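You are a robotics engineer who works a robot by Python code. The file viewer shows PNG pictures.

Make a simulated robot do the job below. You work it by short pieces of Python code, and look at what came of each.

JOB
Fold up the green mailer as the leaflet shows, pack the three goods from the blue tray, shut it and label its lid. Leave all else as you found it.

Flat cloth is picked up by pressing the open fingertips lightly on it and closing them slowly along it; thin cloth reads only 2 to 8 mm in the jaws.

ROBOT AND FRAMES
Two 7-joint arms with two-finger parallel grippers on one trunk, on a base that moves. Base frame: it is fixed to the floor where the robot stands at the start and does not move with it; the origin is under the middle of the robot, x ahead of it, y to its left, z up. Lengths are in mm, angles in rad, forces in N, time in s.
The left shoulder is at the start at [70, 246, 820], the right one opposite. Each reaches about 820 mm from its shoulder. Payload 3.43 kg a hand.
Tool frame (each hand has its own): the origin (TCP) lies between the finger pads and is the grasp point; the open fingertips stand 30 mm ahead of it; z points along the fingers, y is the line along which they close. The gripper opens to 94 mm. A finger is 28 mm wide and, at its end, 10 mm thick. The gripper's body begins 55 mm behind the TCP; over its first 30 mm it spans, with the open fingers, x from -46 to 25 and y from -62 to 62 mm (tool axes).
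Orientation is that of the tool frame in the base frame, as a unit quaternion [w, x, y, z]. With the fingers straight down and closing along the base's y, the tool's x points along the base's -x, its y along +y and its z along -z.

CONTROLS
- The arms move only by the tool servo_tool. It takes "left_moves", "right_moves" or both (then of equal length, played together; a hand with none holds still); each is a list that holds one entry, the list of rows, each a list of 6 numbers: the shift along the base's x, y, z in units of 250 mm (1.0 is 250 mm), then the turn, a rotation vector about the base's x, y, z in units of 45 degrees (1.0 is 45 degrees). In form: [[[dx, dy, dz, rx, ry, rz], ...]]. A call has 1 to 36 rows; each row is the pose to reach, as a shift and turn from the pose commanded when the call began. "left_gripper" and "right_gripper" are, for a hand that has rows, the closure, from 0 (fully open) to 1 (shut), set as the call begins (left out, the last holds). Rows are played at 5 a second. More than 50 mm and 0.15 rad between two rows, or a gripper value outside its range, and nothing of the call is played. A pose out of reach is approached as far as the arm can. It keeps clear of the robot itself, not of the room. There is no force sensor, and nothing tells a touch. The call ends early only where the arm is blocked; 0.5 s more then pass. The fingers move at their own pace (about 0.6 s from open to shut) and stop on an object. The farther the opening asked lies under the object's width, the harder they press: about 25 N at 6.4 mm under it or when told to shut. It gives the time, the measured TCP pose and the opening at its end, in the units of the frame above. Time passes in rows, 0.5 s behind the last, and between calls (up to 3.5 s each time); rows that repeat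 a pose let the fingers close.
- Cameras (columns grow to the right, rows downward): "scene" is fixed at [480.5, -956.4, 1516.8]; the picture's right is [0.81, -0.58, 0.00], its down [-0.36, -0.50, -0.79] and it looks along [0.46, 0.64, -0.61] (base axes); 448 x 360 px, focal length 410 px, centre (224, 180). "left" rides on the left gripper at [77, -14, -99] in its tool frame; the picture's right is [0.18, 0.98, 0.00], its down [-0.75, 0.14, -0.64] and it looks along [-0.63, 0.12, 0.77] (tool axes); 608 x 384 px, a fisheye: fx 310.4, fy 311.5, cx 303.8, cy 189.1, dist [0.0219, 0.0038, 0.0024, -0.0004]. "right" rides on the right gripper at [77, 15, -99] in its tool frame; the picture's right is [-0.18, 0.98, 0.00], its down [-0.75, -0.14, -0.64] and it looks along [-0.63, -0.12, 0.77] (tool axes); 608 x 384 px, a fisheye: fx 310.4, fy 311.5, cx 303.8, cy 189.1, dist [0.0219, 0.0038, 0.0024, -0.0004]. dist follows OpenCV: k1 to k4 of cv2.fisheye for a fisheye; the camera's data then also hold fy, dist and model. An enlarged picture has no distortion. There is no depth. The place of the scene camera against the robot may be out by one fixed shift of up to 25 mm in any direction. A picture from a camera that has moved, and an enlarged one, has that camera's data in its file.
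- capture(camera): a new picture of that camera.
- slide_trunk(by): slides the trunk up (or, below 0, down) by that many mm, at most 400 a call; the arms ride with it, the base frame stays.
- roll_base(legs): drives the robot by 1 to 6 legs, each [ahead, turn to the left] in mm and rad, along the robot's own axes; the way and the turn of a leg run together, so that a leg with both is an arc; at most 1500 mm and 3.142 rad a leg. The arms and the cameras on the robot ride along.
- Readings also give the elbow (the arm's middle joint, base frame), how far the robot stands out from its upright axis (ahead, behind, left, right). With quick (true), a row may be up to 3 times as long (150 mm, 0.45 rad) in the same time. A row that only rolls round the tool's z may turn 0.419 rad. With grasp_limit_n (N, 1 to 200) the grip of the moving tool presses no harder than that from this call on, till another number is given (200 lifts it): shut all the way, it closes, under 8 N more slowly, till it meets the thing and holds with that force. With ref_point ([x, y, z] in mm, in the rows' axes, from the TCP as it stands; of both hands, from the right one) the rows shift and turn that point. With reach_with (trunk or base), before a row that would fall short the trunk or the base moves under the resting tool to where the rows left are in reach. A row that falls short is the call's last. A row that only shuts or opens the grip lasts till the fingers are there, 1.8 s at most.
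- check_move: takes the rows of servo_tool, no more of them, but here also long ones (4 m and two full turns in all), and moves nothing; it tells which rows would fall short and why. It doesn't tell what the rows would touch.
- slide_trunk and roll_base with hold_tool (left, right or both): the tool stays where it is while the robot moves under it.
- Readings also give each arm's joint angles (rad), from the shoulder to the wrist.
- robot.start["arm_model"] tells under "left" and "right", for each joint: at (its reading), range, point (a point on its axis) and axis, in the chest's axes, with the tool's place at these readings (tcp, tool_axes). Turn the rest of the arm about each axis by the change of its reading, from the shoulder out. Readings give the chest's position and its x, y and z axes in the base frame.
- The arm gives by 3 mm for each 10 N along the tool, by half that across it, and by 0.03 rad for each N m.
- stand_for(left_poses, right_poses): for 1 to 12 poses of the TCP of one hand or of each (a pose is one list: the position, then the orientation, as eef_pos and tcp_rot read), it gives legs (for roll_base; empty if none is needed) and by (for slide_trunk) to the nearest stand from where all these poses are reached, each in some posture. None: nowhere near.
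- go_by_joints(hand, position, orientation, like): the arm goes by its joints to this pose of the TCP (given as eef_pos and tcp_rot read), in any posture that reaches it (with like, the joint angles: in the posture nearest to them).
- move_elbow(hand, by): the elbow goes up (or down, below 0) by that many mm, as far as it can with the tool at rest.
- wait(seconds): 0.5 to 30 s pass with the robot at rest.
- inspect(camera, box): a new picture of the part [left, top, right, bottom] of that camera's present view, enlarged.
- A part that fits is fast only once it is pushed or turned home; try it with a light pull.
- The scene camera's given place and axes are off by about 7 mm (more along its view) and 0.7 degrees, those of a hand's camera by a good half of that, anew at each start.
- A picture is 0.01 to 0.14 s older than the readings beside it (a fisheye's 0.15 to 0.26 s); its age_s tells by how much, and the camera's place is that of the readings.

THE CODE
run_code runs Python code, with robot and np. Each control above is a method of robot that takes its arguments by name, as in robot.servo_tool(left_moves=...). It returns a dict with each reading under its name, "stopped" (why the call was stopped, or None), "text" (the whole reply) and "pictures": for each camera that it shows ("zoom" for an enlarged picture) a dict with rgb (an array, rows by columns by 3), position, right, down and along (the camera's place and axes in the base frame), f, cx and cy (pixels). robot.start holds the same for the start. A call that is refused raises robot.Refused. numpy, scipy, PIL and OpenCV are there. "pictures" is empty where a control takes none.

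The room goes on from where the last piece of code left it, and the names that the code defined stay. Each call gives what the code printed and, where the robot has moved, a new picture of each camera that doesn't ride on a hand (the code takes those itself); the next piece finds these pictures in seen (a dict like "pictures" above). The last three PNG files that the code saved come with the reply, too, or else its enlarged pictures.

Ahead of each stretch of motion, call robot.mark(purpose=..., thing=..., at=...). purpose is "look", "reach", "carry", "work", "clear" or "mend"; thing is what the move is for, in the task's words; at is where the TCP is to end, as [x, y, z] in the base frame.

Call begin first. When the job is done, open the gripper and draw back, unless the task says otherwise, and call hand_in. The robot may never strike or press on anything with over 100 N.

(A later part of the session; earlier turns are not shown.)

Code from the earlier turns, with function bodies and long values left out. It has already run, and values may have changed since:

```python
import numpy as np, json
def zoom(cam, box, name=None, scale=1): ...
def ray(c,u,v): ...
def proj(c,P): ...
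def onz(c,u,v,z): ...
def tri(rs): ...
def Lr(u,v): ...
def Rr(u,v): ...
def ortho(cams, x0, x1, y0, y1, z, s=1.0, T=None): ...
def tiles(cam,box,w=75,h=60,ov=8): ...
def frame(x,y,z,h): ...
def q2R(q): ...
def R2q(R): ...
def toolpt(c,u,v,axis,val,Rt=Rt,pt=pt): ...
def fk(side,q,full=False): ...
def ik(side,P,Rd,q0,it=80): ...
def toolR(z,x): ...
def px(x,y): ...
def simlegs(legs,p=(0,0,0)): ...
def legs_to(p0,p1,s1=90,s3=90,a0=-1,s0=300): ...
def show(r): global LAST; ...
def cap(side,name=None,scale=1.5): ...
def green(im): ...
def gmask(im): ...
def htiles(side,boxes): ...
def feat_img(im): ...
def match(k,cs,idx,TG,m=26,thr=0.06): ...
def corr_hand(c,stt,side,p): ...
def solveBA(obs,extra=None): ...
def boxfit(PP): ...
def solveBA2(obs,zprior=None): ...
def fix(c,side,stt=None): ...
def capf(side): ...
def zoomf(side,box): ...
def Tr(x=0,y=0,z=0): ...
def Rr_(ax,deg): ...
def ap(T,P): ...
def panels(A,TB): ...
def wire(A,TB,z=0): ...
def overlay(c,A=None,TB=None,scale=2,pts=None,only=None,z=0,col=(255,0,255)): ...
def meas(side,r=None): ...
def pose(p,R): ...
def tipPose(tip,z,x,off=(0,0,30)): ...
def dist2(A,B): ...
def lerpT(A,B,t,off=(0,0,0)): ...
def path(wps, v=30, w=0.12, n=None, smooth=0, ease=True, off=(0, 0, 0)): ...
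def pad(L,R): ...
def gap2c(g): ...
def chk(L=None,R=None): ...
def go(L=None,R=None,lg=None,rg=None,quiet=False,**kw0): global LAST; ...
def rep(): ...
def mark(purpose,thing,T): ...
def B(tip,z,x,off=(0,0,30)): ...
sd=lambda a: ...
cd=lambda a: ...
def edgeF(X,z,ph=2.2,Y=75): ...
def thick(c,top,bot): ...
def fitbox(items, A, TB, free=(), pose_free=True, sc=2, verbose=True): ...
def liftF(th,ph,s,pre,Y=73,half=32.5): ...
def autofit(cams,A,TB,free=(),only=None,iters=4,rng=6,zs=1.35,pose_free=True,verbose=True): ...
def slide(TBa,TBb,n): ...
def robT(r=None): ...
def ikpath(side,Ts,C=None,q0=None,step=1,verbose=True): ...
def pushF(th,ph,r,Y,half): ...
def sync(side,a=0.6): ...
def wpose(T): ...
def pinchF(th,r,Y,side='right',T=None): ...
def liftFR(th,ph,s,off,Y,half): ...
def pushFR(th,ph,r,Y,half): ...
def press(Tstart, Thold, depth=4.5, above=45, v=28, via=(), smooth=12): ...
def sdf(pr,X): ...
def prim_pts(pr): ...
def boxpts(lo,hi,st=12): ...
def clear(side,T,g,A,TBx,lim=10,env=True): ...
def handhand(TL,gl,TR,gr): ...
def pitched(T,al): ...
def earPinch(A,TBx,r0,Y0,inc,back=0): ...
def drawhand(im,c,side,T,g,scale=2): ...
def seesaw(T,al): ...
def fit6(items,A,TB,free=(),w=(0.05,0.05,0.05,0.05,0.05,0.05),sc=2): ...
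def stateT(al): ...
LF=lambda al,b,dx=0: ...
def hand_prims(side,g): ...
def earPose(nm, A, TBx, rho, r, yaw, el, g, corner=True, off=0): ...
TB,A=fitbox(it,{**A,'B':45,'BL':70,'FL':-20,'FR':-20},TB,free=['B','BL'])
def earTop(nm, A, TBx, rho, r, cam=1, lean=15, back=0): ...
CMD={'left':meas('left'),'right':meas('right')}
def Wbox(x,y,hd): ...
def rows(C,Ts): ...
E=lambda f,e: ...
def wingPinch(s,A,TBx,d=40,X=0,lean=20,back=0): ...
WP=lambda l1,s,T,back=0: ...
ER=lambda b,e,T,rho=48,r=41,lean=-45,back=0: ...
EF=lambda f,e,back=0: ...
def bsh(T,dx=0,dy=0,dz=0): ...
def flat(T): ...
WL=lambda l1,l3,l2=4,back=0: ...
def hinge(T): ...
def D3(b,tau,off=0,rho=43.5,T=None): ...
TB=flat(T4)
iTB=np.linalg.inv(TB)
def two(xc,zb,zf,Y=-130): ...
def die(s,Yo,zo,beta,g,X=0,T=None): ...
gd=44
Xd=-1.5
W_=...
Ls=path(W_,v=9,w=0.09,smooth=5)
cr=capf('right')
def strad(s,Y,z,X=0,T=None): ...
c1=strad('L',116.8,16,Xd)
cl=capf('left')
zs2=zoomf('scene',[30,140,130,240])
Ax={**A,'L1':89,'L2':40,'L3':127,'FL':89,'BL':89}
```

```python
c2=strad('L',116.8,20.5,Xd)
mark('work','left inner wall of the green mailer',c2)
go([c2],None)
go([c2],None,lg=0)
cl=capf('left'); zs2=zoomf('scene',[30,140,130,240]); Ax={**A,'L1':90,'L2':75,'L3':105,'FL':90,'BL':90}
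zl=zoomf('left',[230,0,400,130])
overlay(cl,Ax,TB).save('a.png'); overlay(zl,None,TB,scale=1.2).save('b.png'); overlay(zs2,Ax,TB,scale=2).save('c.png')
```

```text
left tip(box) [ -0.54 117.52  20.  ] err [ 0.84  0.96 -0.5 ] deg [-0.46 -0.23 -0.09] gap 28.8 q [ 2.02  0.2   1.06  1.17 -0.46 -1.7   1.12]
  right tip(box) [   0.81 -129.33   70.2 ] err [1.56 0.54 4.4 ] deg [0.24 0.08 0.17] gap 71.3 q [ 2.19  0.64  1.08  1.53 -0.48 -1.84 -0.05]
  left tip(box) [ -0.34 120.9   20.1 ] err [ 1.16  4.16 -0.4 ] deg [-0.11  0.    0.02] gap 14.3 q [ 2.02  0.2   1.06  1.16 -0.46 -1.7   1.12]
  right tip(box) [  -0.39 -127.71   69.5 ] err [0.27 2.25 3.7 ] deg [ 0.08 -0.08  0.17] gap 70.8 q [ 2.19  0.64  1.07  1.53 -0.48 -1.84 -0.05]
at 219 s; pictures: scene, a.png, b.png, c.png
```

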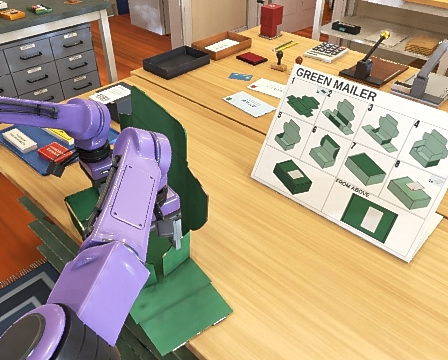

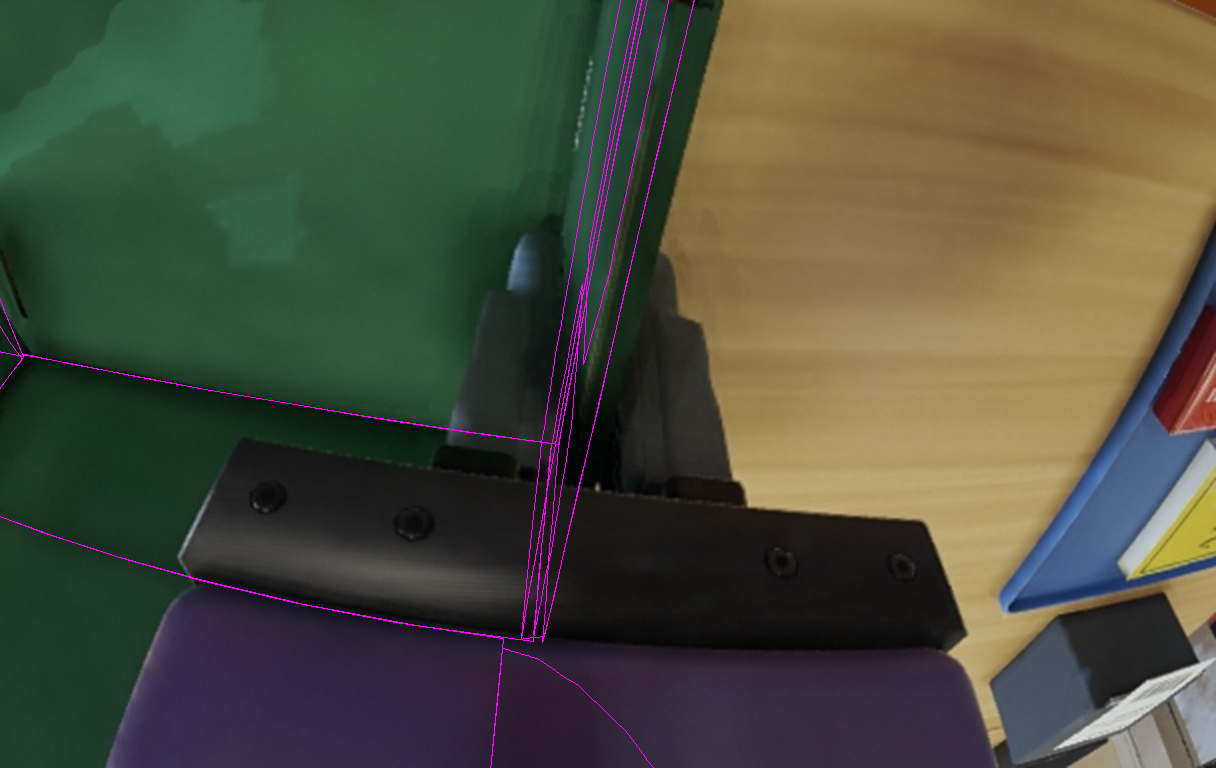

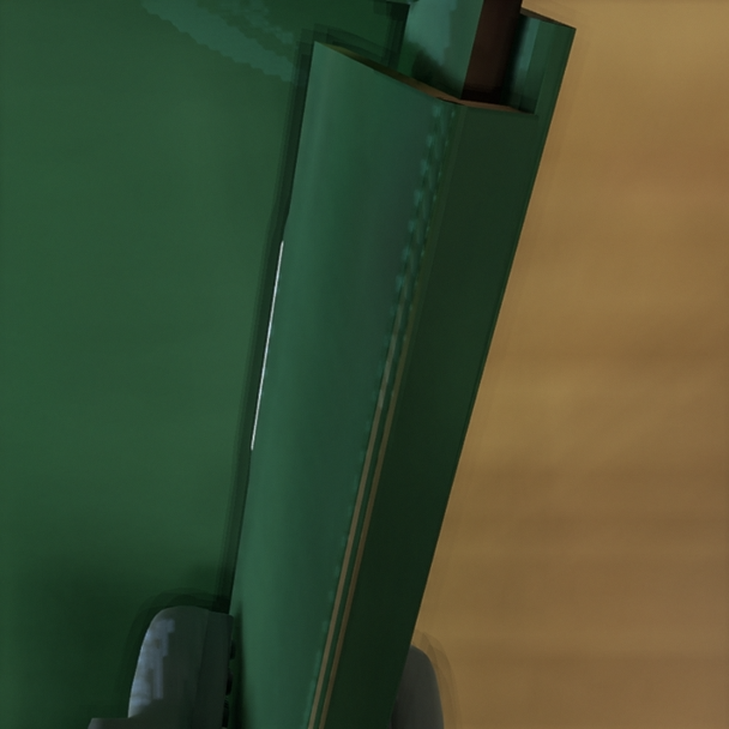

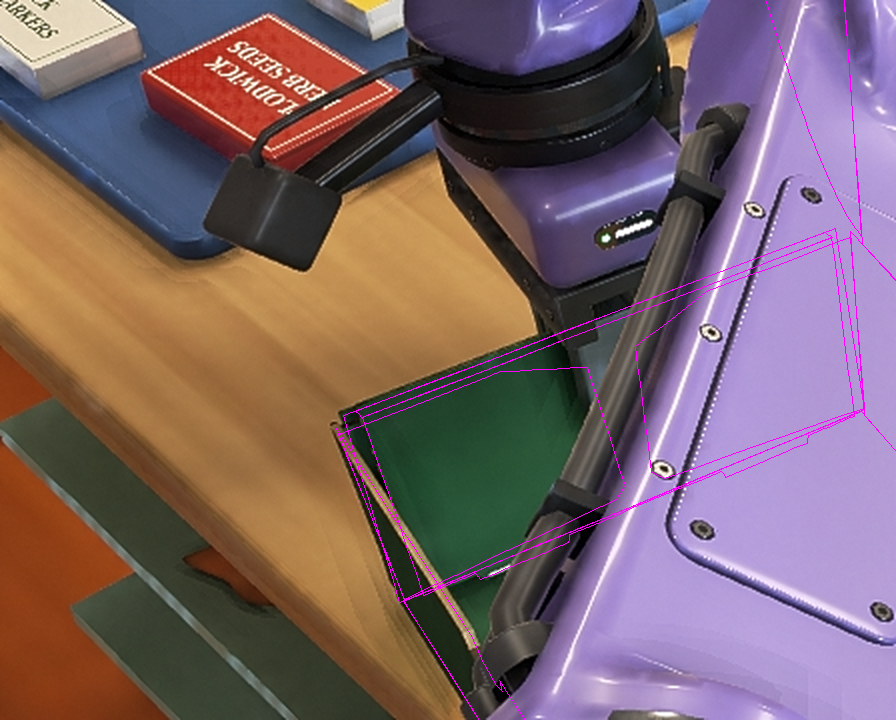

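```python
cr=capf('right')
T4,A4=autofit([cl,cr,zoomf('scene',[20,80,260,350])],Ax,TB,free=(),only=['base','R1','R3'])
print(iTB@T4)
def backX(c,u,v,X,T,sc):
    o,d=ray(c,u/sc,v/sc); o=ap(np.linalg.inv(T),o); d=T[:3,:3].T@d; return o+d*(X-o[0])/d[0]
for nm,(u,v),X in [('inner foot',(316,42),-73.6),('inner top',(457,103),-76),('spine outer',(546,118),-76.2),('outer top front',(575,28),-80),('tab band a',(283,241),-55),('tab band b',(252,450),-28)]:
    print(nm,backX(zl,u,v,X,T4,1.2))
zs3=zoomf('scene',[60,185,105,215]); zr=zoomf('right',[250,200,450,300])
overlay(zs3,None,T4,scale=2).save('a.png'); overlay(zl,Ax,T4,scale=1.2).save('b.png'); overlay(cr,Ax,T4).save('c.png')
```

```text
n 37 med res 0.4 box in W [74.83 -5.77] -10.89 {}
[[ 1.    0.    0.    0.11]
 [-0.    1.    0.    4.61]
 [ 0.    0.    1.    0.  ]
 [ 0.    0.    0.    1.  ]]
inner foot [-73.6  106.09  18.94]
inner top [-76.   113.21  81.36]
spine outer [-76.2  118.06  80.95]
outer top front [-80.   119.94  72.29]
tab band a [-55.   105.88  10.81]
tab band b [-28.   106.03   0.01]
at 221 s; pictures: a.png, b.png, c.png
```

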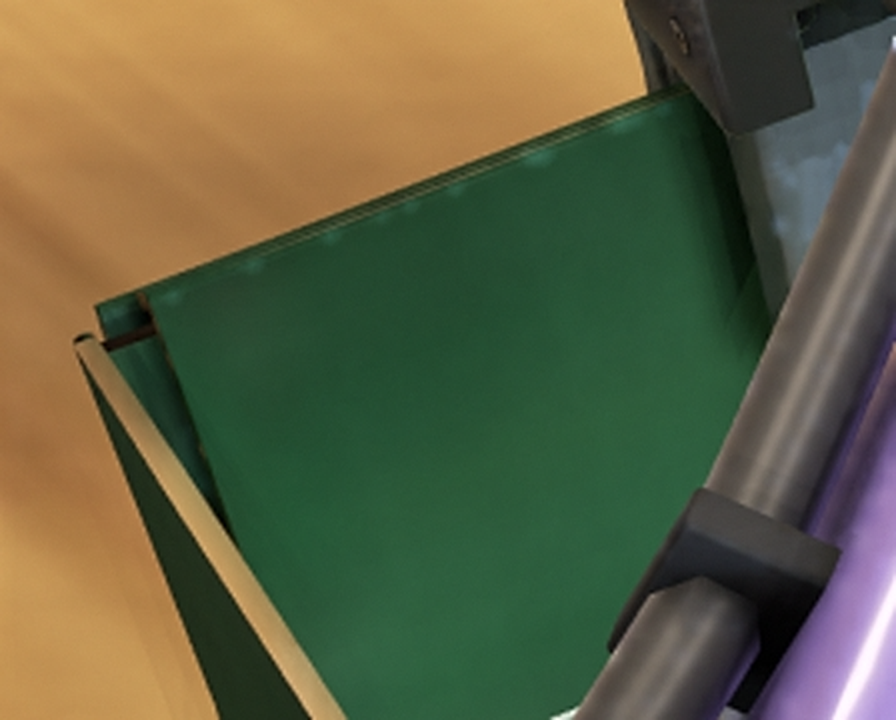

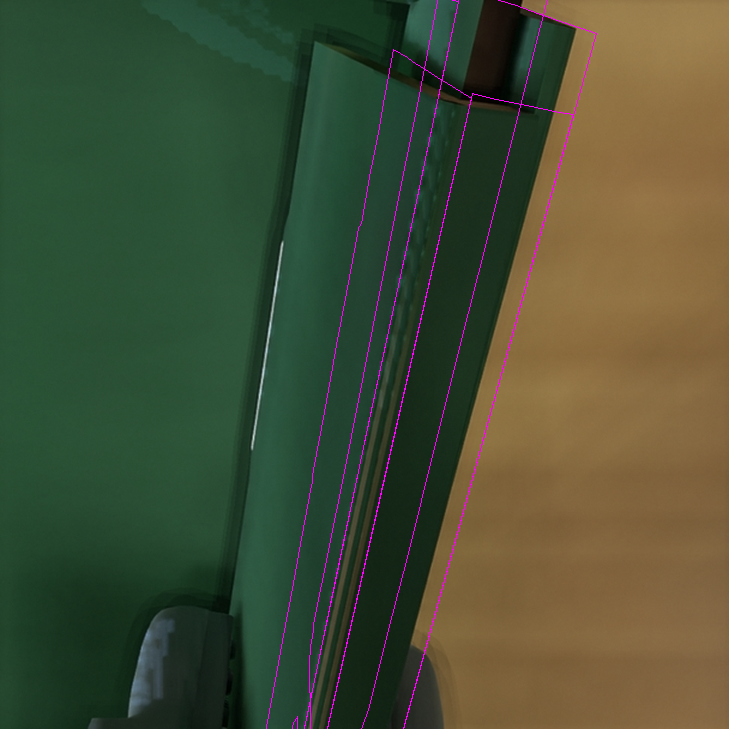

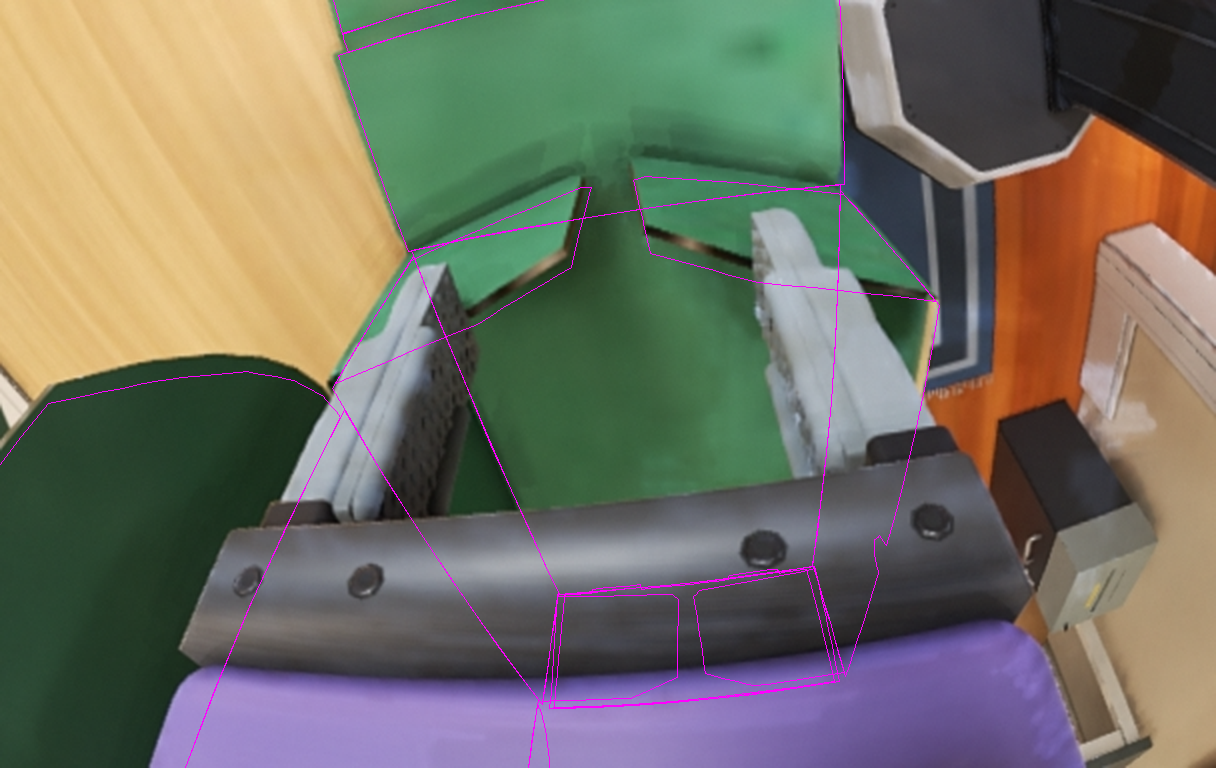

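```python
TB=flat(T4); iTB=np.linalg.inv(TB)
Yc=115.5
mark('work','left inner wall of the green mailer',strad('L',Yc,10,Xd))
go([strad('L',Yc,19,Xd),strad('L',Yc,13,Xd),strad('L',Yc,8,Xd),strad('L',Yc,8,Xd),strad('L',Yc+0.5,11,Xd)],None,lg=21)
go([CMD['left']],None,lg=0)
cl=capf('left'); zs2=zoomf('scene',[45,165,115,235]); Ax={**A,'L1':90,'L2':85,'L3':95,'FL':90,'BL':90}
zl=zoomf('left',[230,0,400,130])
overlay(cl,Ax,TB).save('a.png'); overlay(zl,None,TB,scale=1.2).save('b.png'); overlay(zs2,None,TB,scale=2).save('c.png')
```

```text
left tip(box) [ -1.05 115.57  11.4 ] err [ 0.51 -0.25  0.4 ] deg [-0.34  0.12  0.07] gap 21.2 q [ 2.01  0.21  1.05  1.17 -0.47 -1.68  1.11]
  right tip(box) [   0.43 -134.97   69.5 ] err [ 0.85 -0.45  3.7 ] deg [0.16 0.   0.17] gap 70.9 q [ 2.19  0.63  1.08  1.53 -0.48 -1.84 -0.05]
  left tip(box) [ -0.14 116.72  10.4 ] err [ 1.42  0.84 -0.6 ] deg [-0.23  0.11  0.19] gap 13.5 q [ 2.02  0.21  1.05  1.17 -0.47 -1.68  1.11]
  right tip(box) [   0.48 -134.62   69.4 ] err [ 0.85 -0.05  3.6 ] deg [ 0.08 -0.08  0.17] gap 70.9 q [ 2.19  0.63  1.07  1.53 -0.48 -1.84 -0.04]
at 223 s; pictures: scene, a.png, b.png, c.png
```

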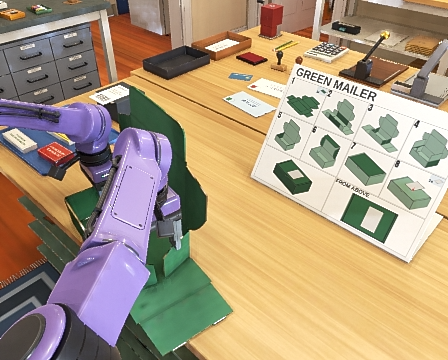

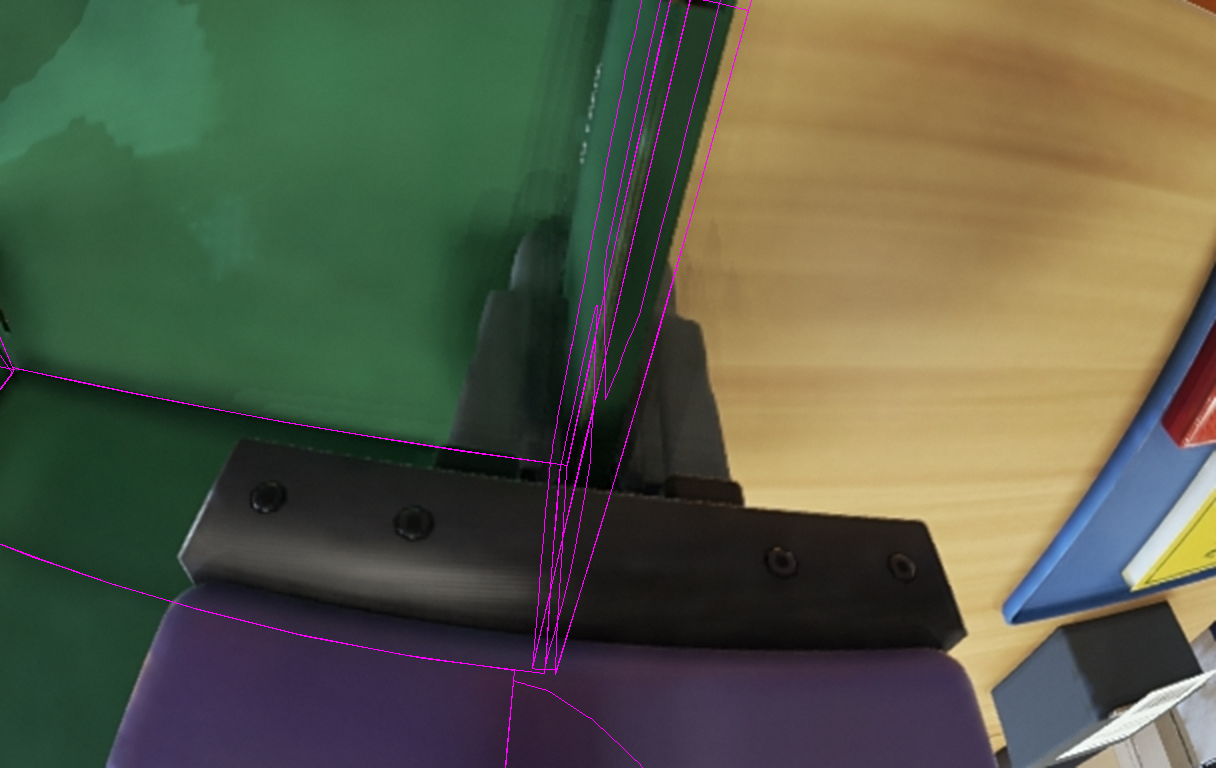

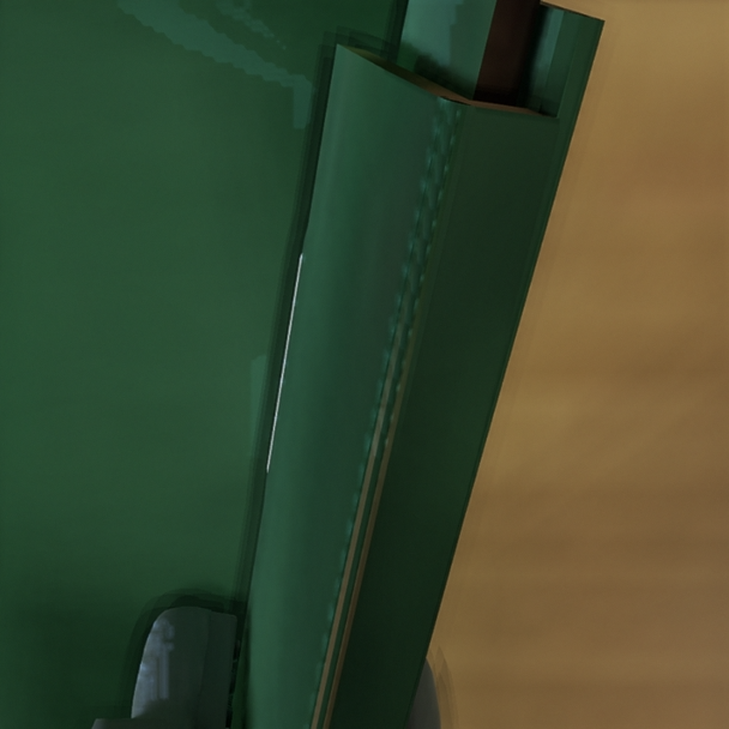

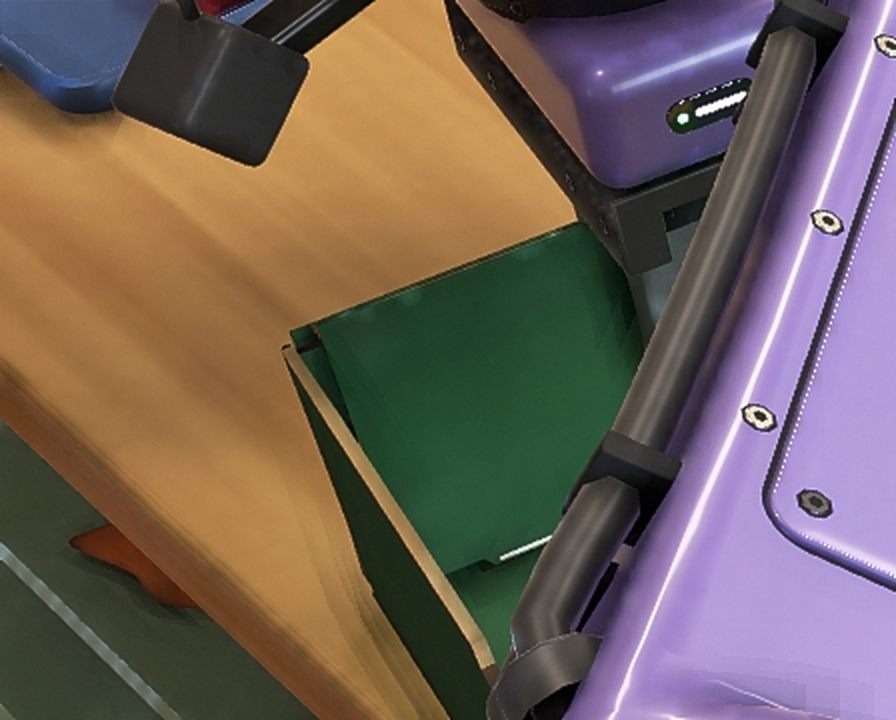

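```python
def backZ(c,u,v,Z,T,sc):
    o,d=ray(c,u/sc,v/sc); o=ap(np.linalg.inv(T),o); d=T[:3,:3].T@d; return o+d*(Z-o[2])/d[2]
for nm,(u,v),Z in [('inner foot front',(337,45),3),('inner foot mid',(246,615),3),('inner top',(460,103),77),('inner top mid',(318,729),77),('spine outer',(577,120),76),('outer top front',(604,19),75),('outer top mid',(428,655),76),('tab band a',(301,255),1),('tab band b',(268,470),1),('ear top in',(487,5),71.5),('ear top out',(538,5),71.5),('ear foot',(402,5),4)]:
    print(nm,backZ(zl,u,v,Z,TB,1.2))
print(ap(iTB@meas('left'),(77,-14,-99)))
zb=zoomf('left',[0,100,150,240]); overlay(zb,Ax,TB,scale=1.2).save('a.png')
zc=zoomf('left',[255,20,325,90]); overlay(zc,None,TB,scale=1.2).save('b.png')
zd=zoomf('scene',[70,205,100,230]); overlay(zd,Ax,TB,scale=2).save('c.png')
```

```text
inner foot front [-72.3 108.6   3. ]
inner foot mid [ -9.6  108.87   3.  ]
inner top [-75.22 112.95  77.  ]
inner top mid [-39.18 112.86  77.  ]
spine outer [-75.55 118.95  76.  ]
outer top front [-79.61 119.09  75.  ]
outer top mid [-45.52 119.03  76.  ]
tab band a [-52.9  108.46   1.  ]
tab band b [-28.58 108.7    1.  ]
ear top in [-79.03 113.86  71.5 ]
ear top out [-79.5  116.37  71.5 ]
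ear foot [-76.6  114.14   4.  ]
[-76.84 102.99 139.61]
at 224 s; pictures: a.png, b.png, c.png
```

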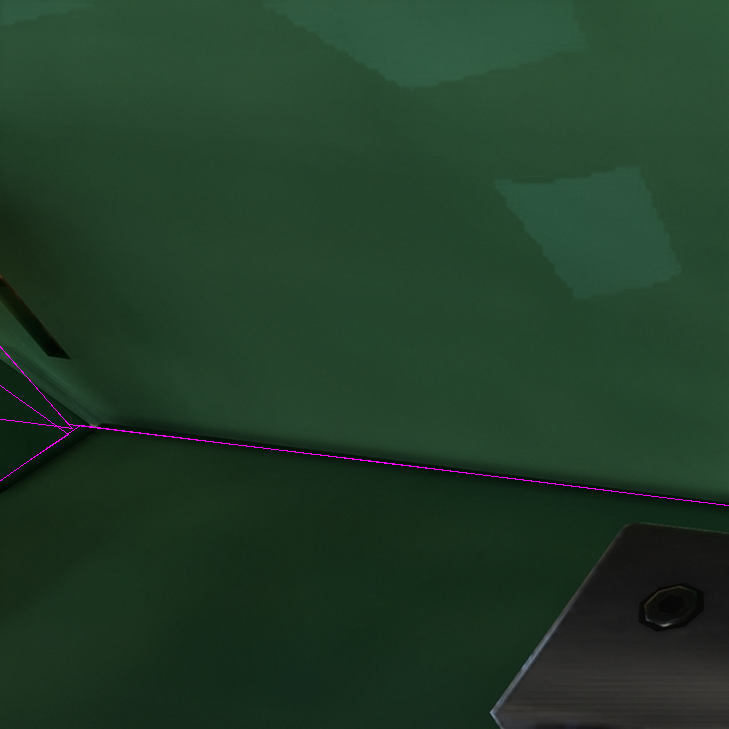

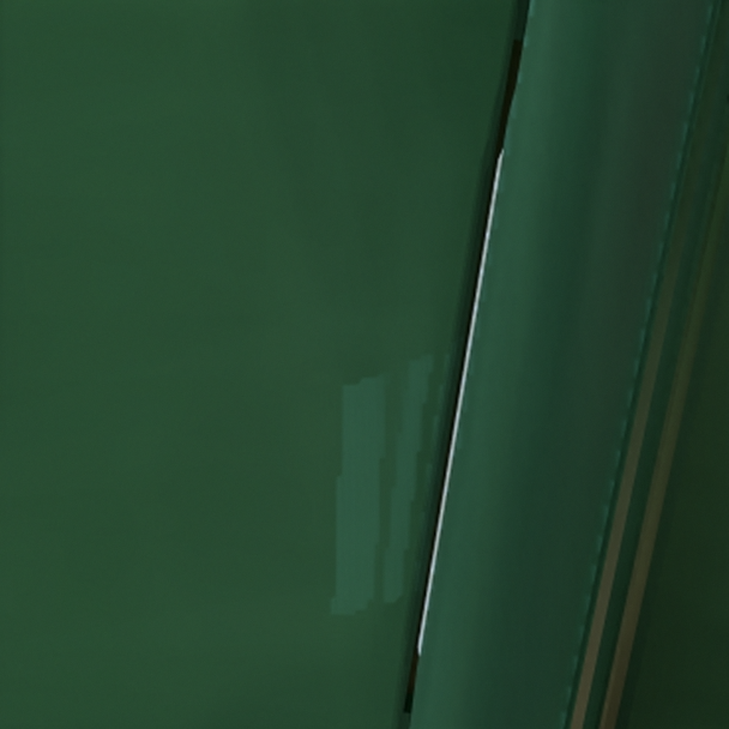

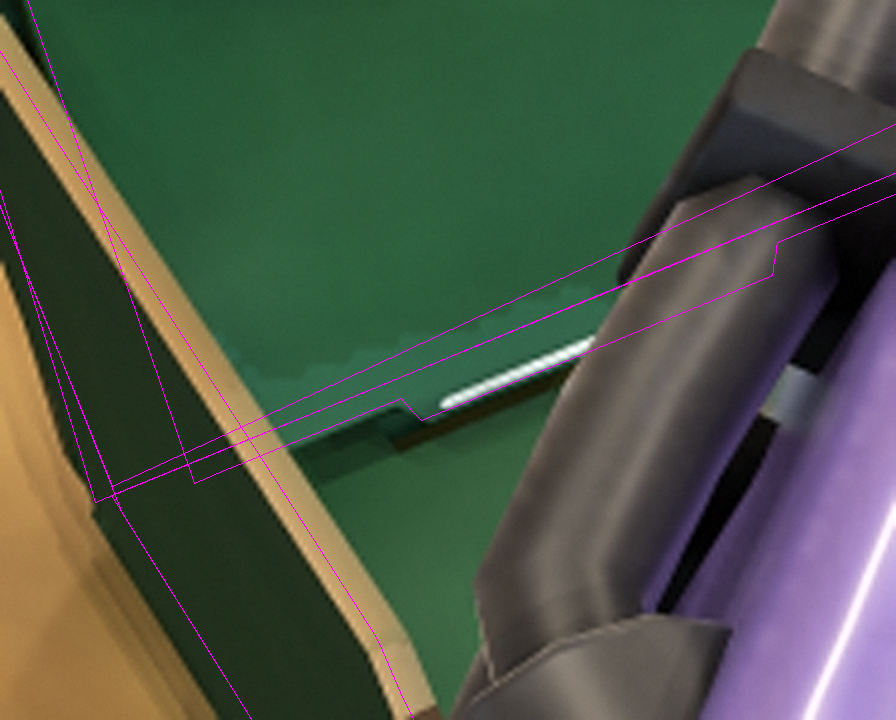

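```python
Lc=CMD['left']
mark('work','left inner wall of the green mailer',bsh(Lc,0,0,-10))
go([Lc,bsh(Lc,0,0,-2.5),bsh(Lc,0,0,-5),bsh(Lc,0,0,-7.5),bsh(Lc,0,0,-10)],None,lg=0,grasp_limit_n=12)
cl=capf('left')
zc=zoomf('left',[255,20,325,90]); overlay(zc,None,TB,scale=1.2).save('b.png')
zd=zoomf('scene',[70,205,100,230]); overlay(zd,None,TB,scale=2).save('c.png')
zl=zoomf('left',[230,0,400,130]); overlay(zl,None,TB,scale=1.2).save('a.png')
```

```text
left tip(box) [  0.6 118.8   7.8] err [1.92 2.74 6.8 ] deg [ 0.11 -0.34  0.19] gap 12.9 q [ 2.01  0.2   1.04  1.17 -0.48 -1.67  1.1 ]
  right tip(box) [   0.79 -131.62   69.8 ] err [1.16 2.95 4.  ] deg [ 0.08 -0.08  0.17] gap 70.8 q [ 2.19  0.63  1.08  1.53 -0.49 -1.83 -0.05]
at 225 s; pictures: scene, b.png, c.png, a.png
```

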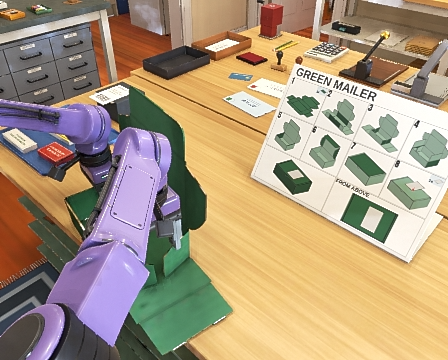

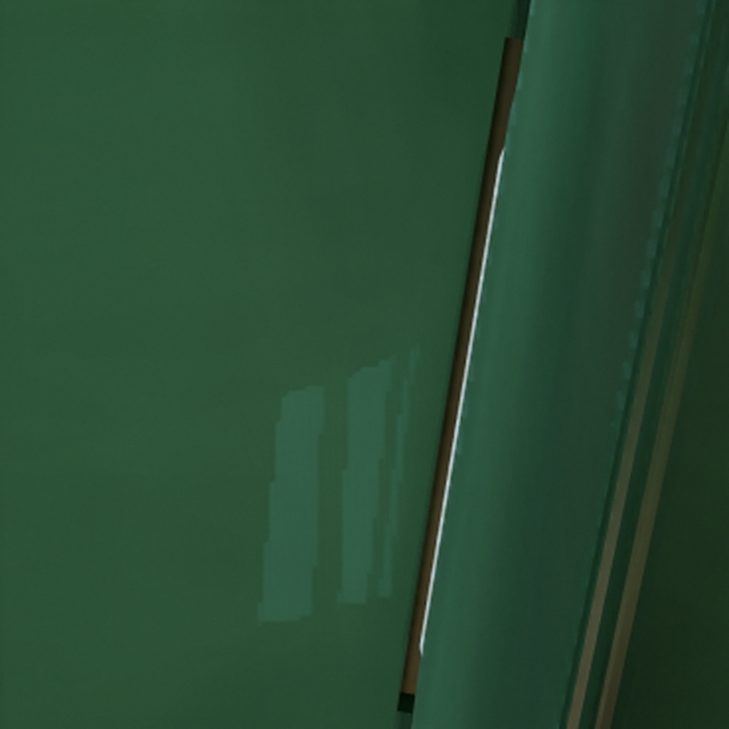

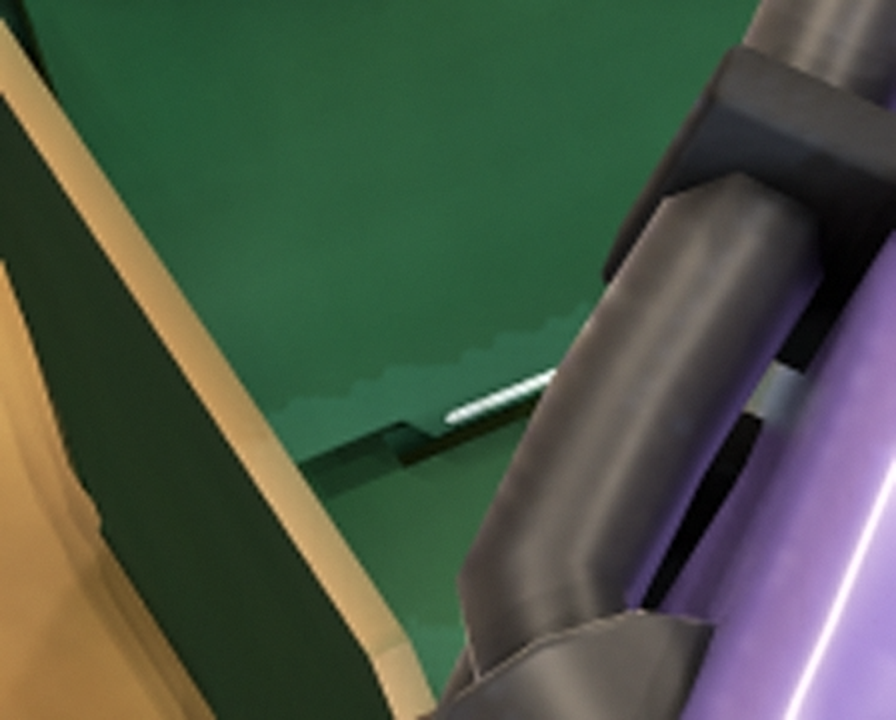

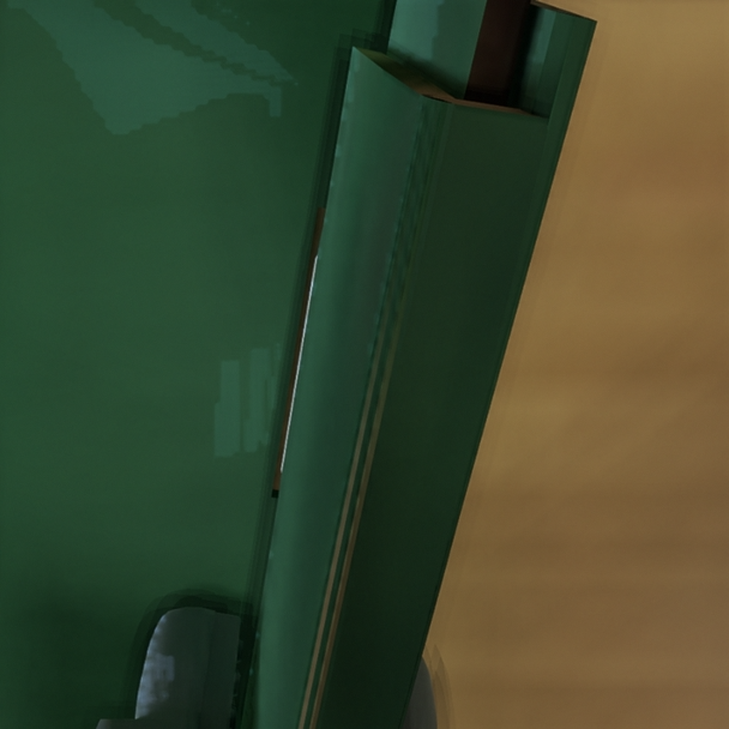

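```python
Lc=CMD['left']
mark('work','left inner wall of the green mailer',bsh(Lc,0,0,-5))
go([bsh(Lc,0,0,-1.7),bsh(Lc,0,0,-3.4),bsh(Lc,0,0,-5),bsh(Lc,0,0,-5)],None)
cl=capf('left')
zc=zoomf('left',[255,20,325,90]); overlay(zc,None,TB,scale=1.2).save('b.png')
zd=zoomf('scene',[70,205,100,230]); overlay(zd,None,TB,scale=2).save('c.png')
zl=zoomf('left',[230,0,400,130]); overlay(zl,None,TB,scale=1.2).save('a.png')
```

```text
left tip(box) [  0.21 119.74   2.6 ] err [1.53 3.74 6.6 ] deg [-0.   -0.34  0.19] gap 13.6 q [ 2.01  0.21  1.04  1.18 -0.49 -1.65  1.1 ]
  right tip(box) [   0.68 -131.92   69.8 ] err [1.06 2.65 4.  ] deg [ 0.08 -0.08  0.17] gap 71.2 q [ 2.19  0.63  1.08  1.53 -0.49 -1.83 -0.05]
at 226 s; pictures: scene, b.png, c.png, a.png
```

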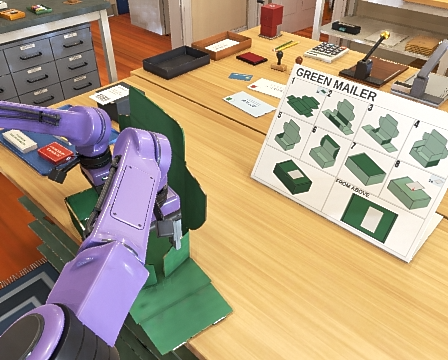

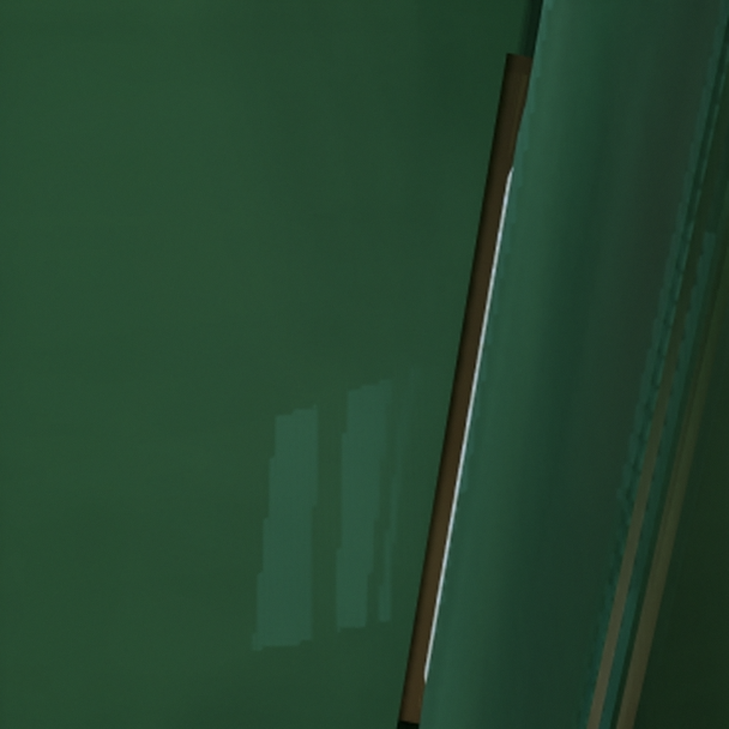

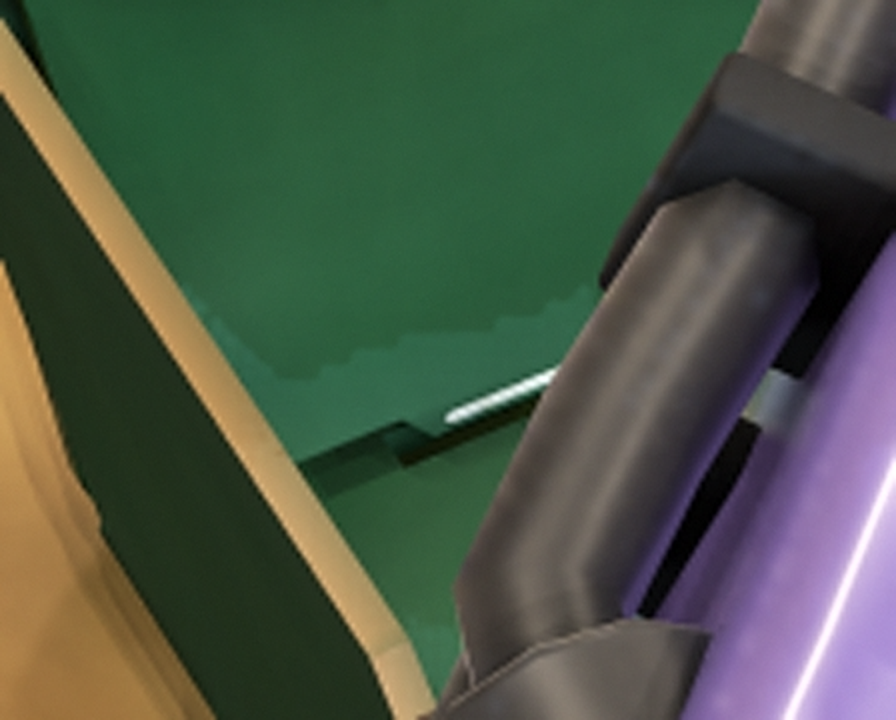

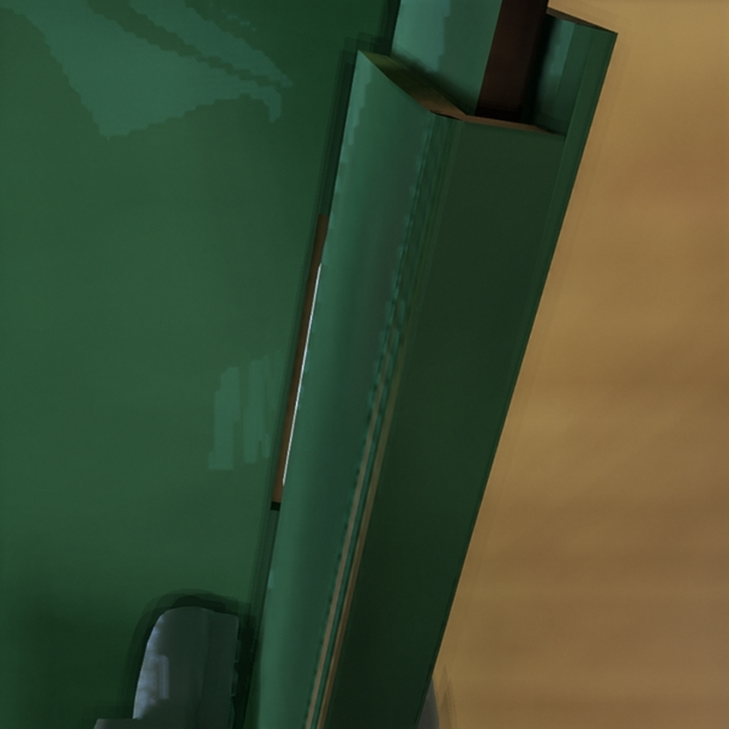

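```python
def stradL(s,Y,zc,phi,X=0,T=None):
    T=TB if T is None else T; sg=1 if s=='L' else -1
    return T@tipPose((X,sg*Y,zc),(sd(phi),0,-cd(phi)),(-cd(phi),0,-sd(phi)),off=(0,0,-22))
Yc=116.3
W_=[CMD['left'],stradL('L',Yc,54,0,-1)]+[stradL('L',Yc,54.5,p,-1) for p in (6,12,17,21,24,26)]
Ls=W_[1:]
print(clear('left',Ls[-1],13,{**A,'L1':90,'L2':90,'L3':90,'FL':90,'BL':90},TB,lim=12)); r=chk(Ls)
if 'every row' in r['text']:
    mark('work','left inner wall of the green mailer',Ls[-1])
    go(Ls,None,lg=0,grasp_limit_n=8)
    cl=capf('left')
    overlay(cl,Ax,TB).save('b.png')
    zd=zoomf('scene',[70,205,100,230]); overlay(zd,None,TB,scale=2).save('c.png')
    zs2=zoomf('scene',[45,165,115,235]); overlay(zs2,None,TB,scale=2).save('a.png')
```

```text
{'f+|base': 2, 'f+|FL': 3, 'f+|BL': 3, 'f+|L1': 1, 'f+|L3': 7, 'f+|table': 4, 'f+|L2': 1, 'carr|FL': 5, 'carr|L1': 3, 'carr|L2': 3, 'carr|L3': 5, 'f-|base': 3, 'f-|FL': 7, 'f-|BL': 7, 'f-|L1': 10, 'f-|L3': 3, 'f-|table': 4, 'f-|L2': 3, 'body|FL': 1, 'body|L1': -2, 'body|L2': -3, 'body|L3': -3}
check: every row is in reach
  left tip(box) [ 23.28 117.21   9.8 ] err [1.97 1.12 2.27] deg [-0.33  1.04 -0.23] gap 13.6 q [ 2.12  0.37  1.    1.58 -1.07 -1.15  1.24]
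  right tip(box) [   0.8  -131.82   69.8 ] err [1.26 2.75 4.  ] deg [0.08 0.08 0.33] gap 71.2 q [ 2.19  0.64  1.08  1.54 -0.49 -1.83 -0.05]
at 228 s; pictures: scene, b.png, c.png, a.png
```

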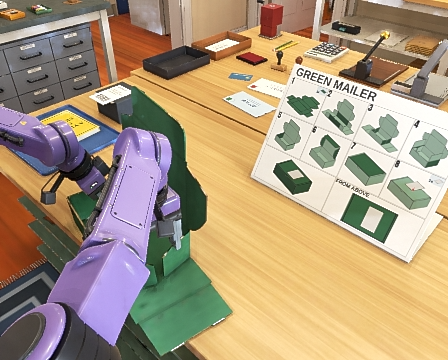

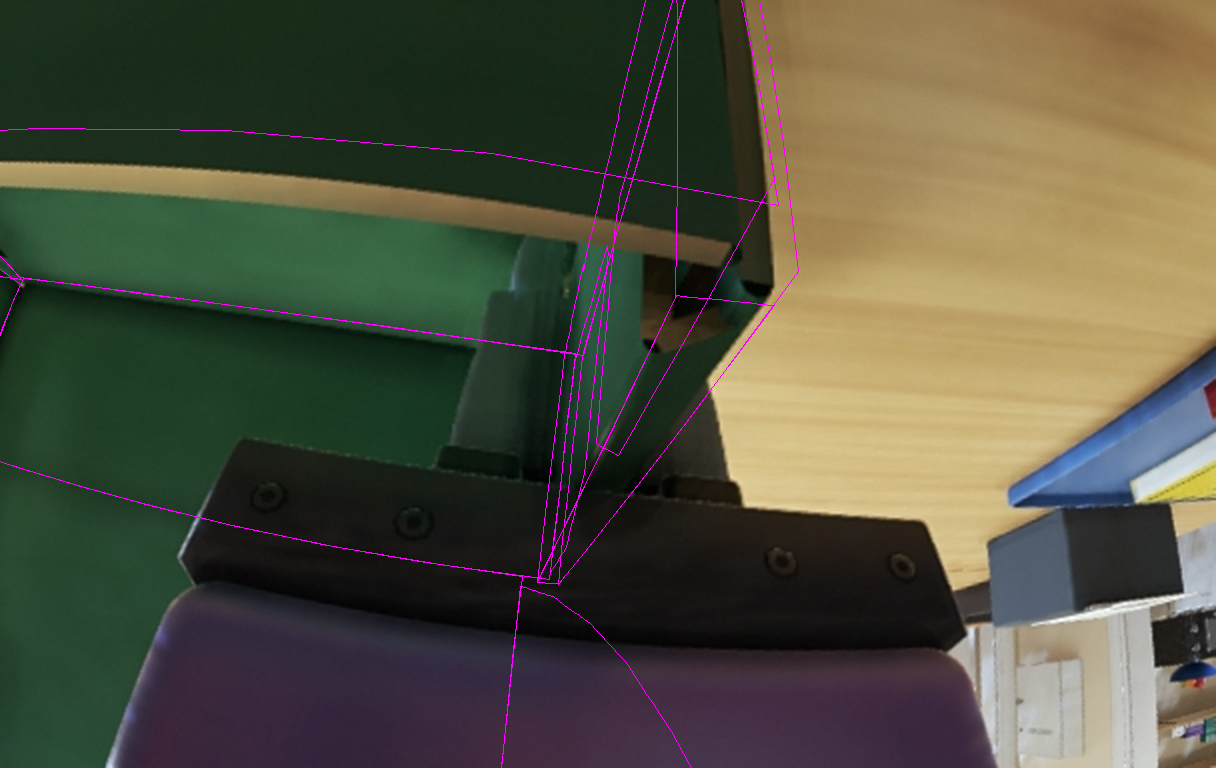

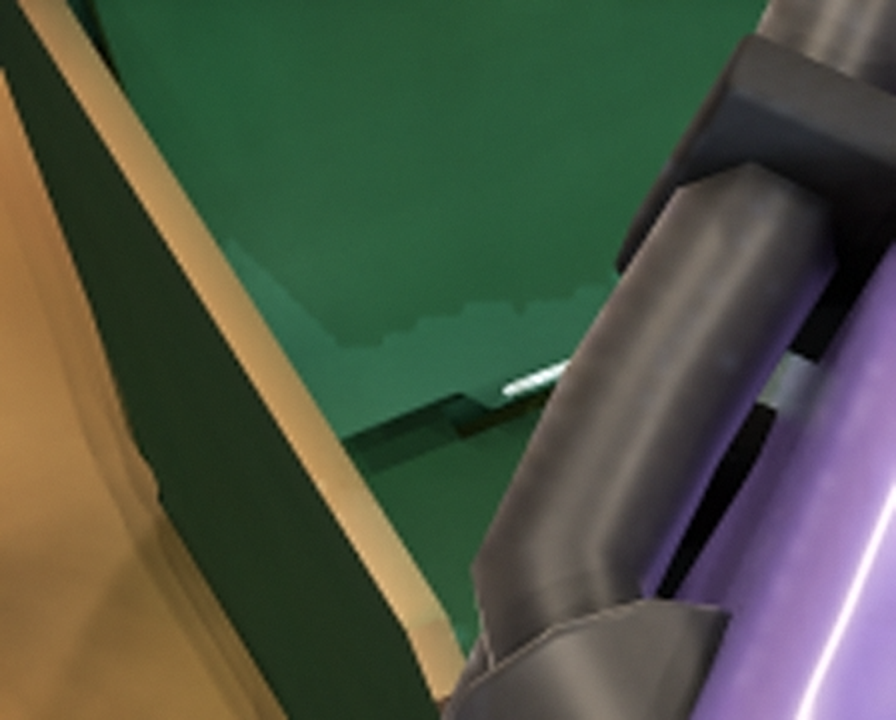

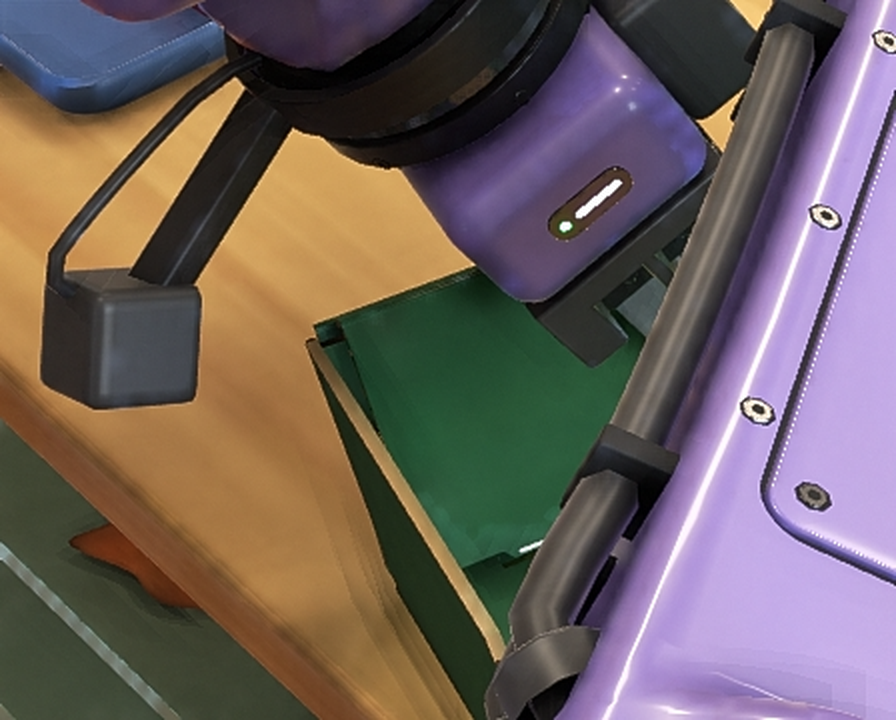

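```python
Lc=CMD['left']
mark('work','left inner wall of the green mailer',bsh(Lc,0,0,-6))
go([bsh(Lc,0,0,-2),bsh(Lc,0,0,-4),bsh(Lc,0,0,-6),bsh(Lc,0,0,-6)],None)
zl=zoomf('left',[270,90,410,210]); overlay(zl,None,TB,scale=1.2).save('b.png')
zd=zoomf('scene',[70,205,100,230]); overlay(zd,None,TB,scale=2).save('c.png')
zs2=zoomf('scene',[45,165,115,235]); overlay(zs2,None,TB,scale=2).save('a.png')
```

```text
left tip(box) [ 23.38 117.26   9.85] err [1.97 1.12 8.27] deg [-0.22  0.82 -0.21] gap 13.5 q [ 2.12  0.37  1.    1.58 -1.07 -1.14  1.24]
  right tip(box) [   0.78 -131.92   69.8 ] err [1.16 2.65 4.  ] deg [ 0.08 -0.08  0.25] gap 71.2 q [ 2.19  0.63  1.08  1.53 -0.49 -1.83 -0.05]
at 229 s; pictures: scene, b.png, c.png, a.png
```

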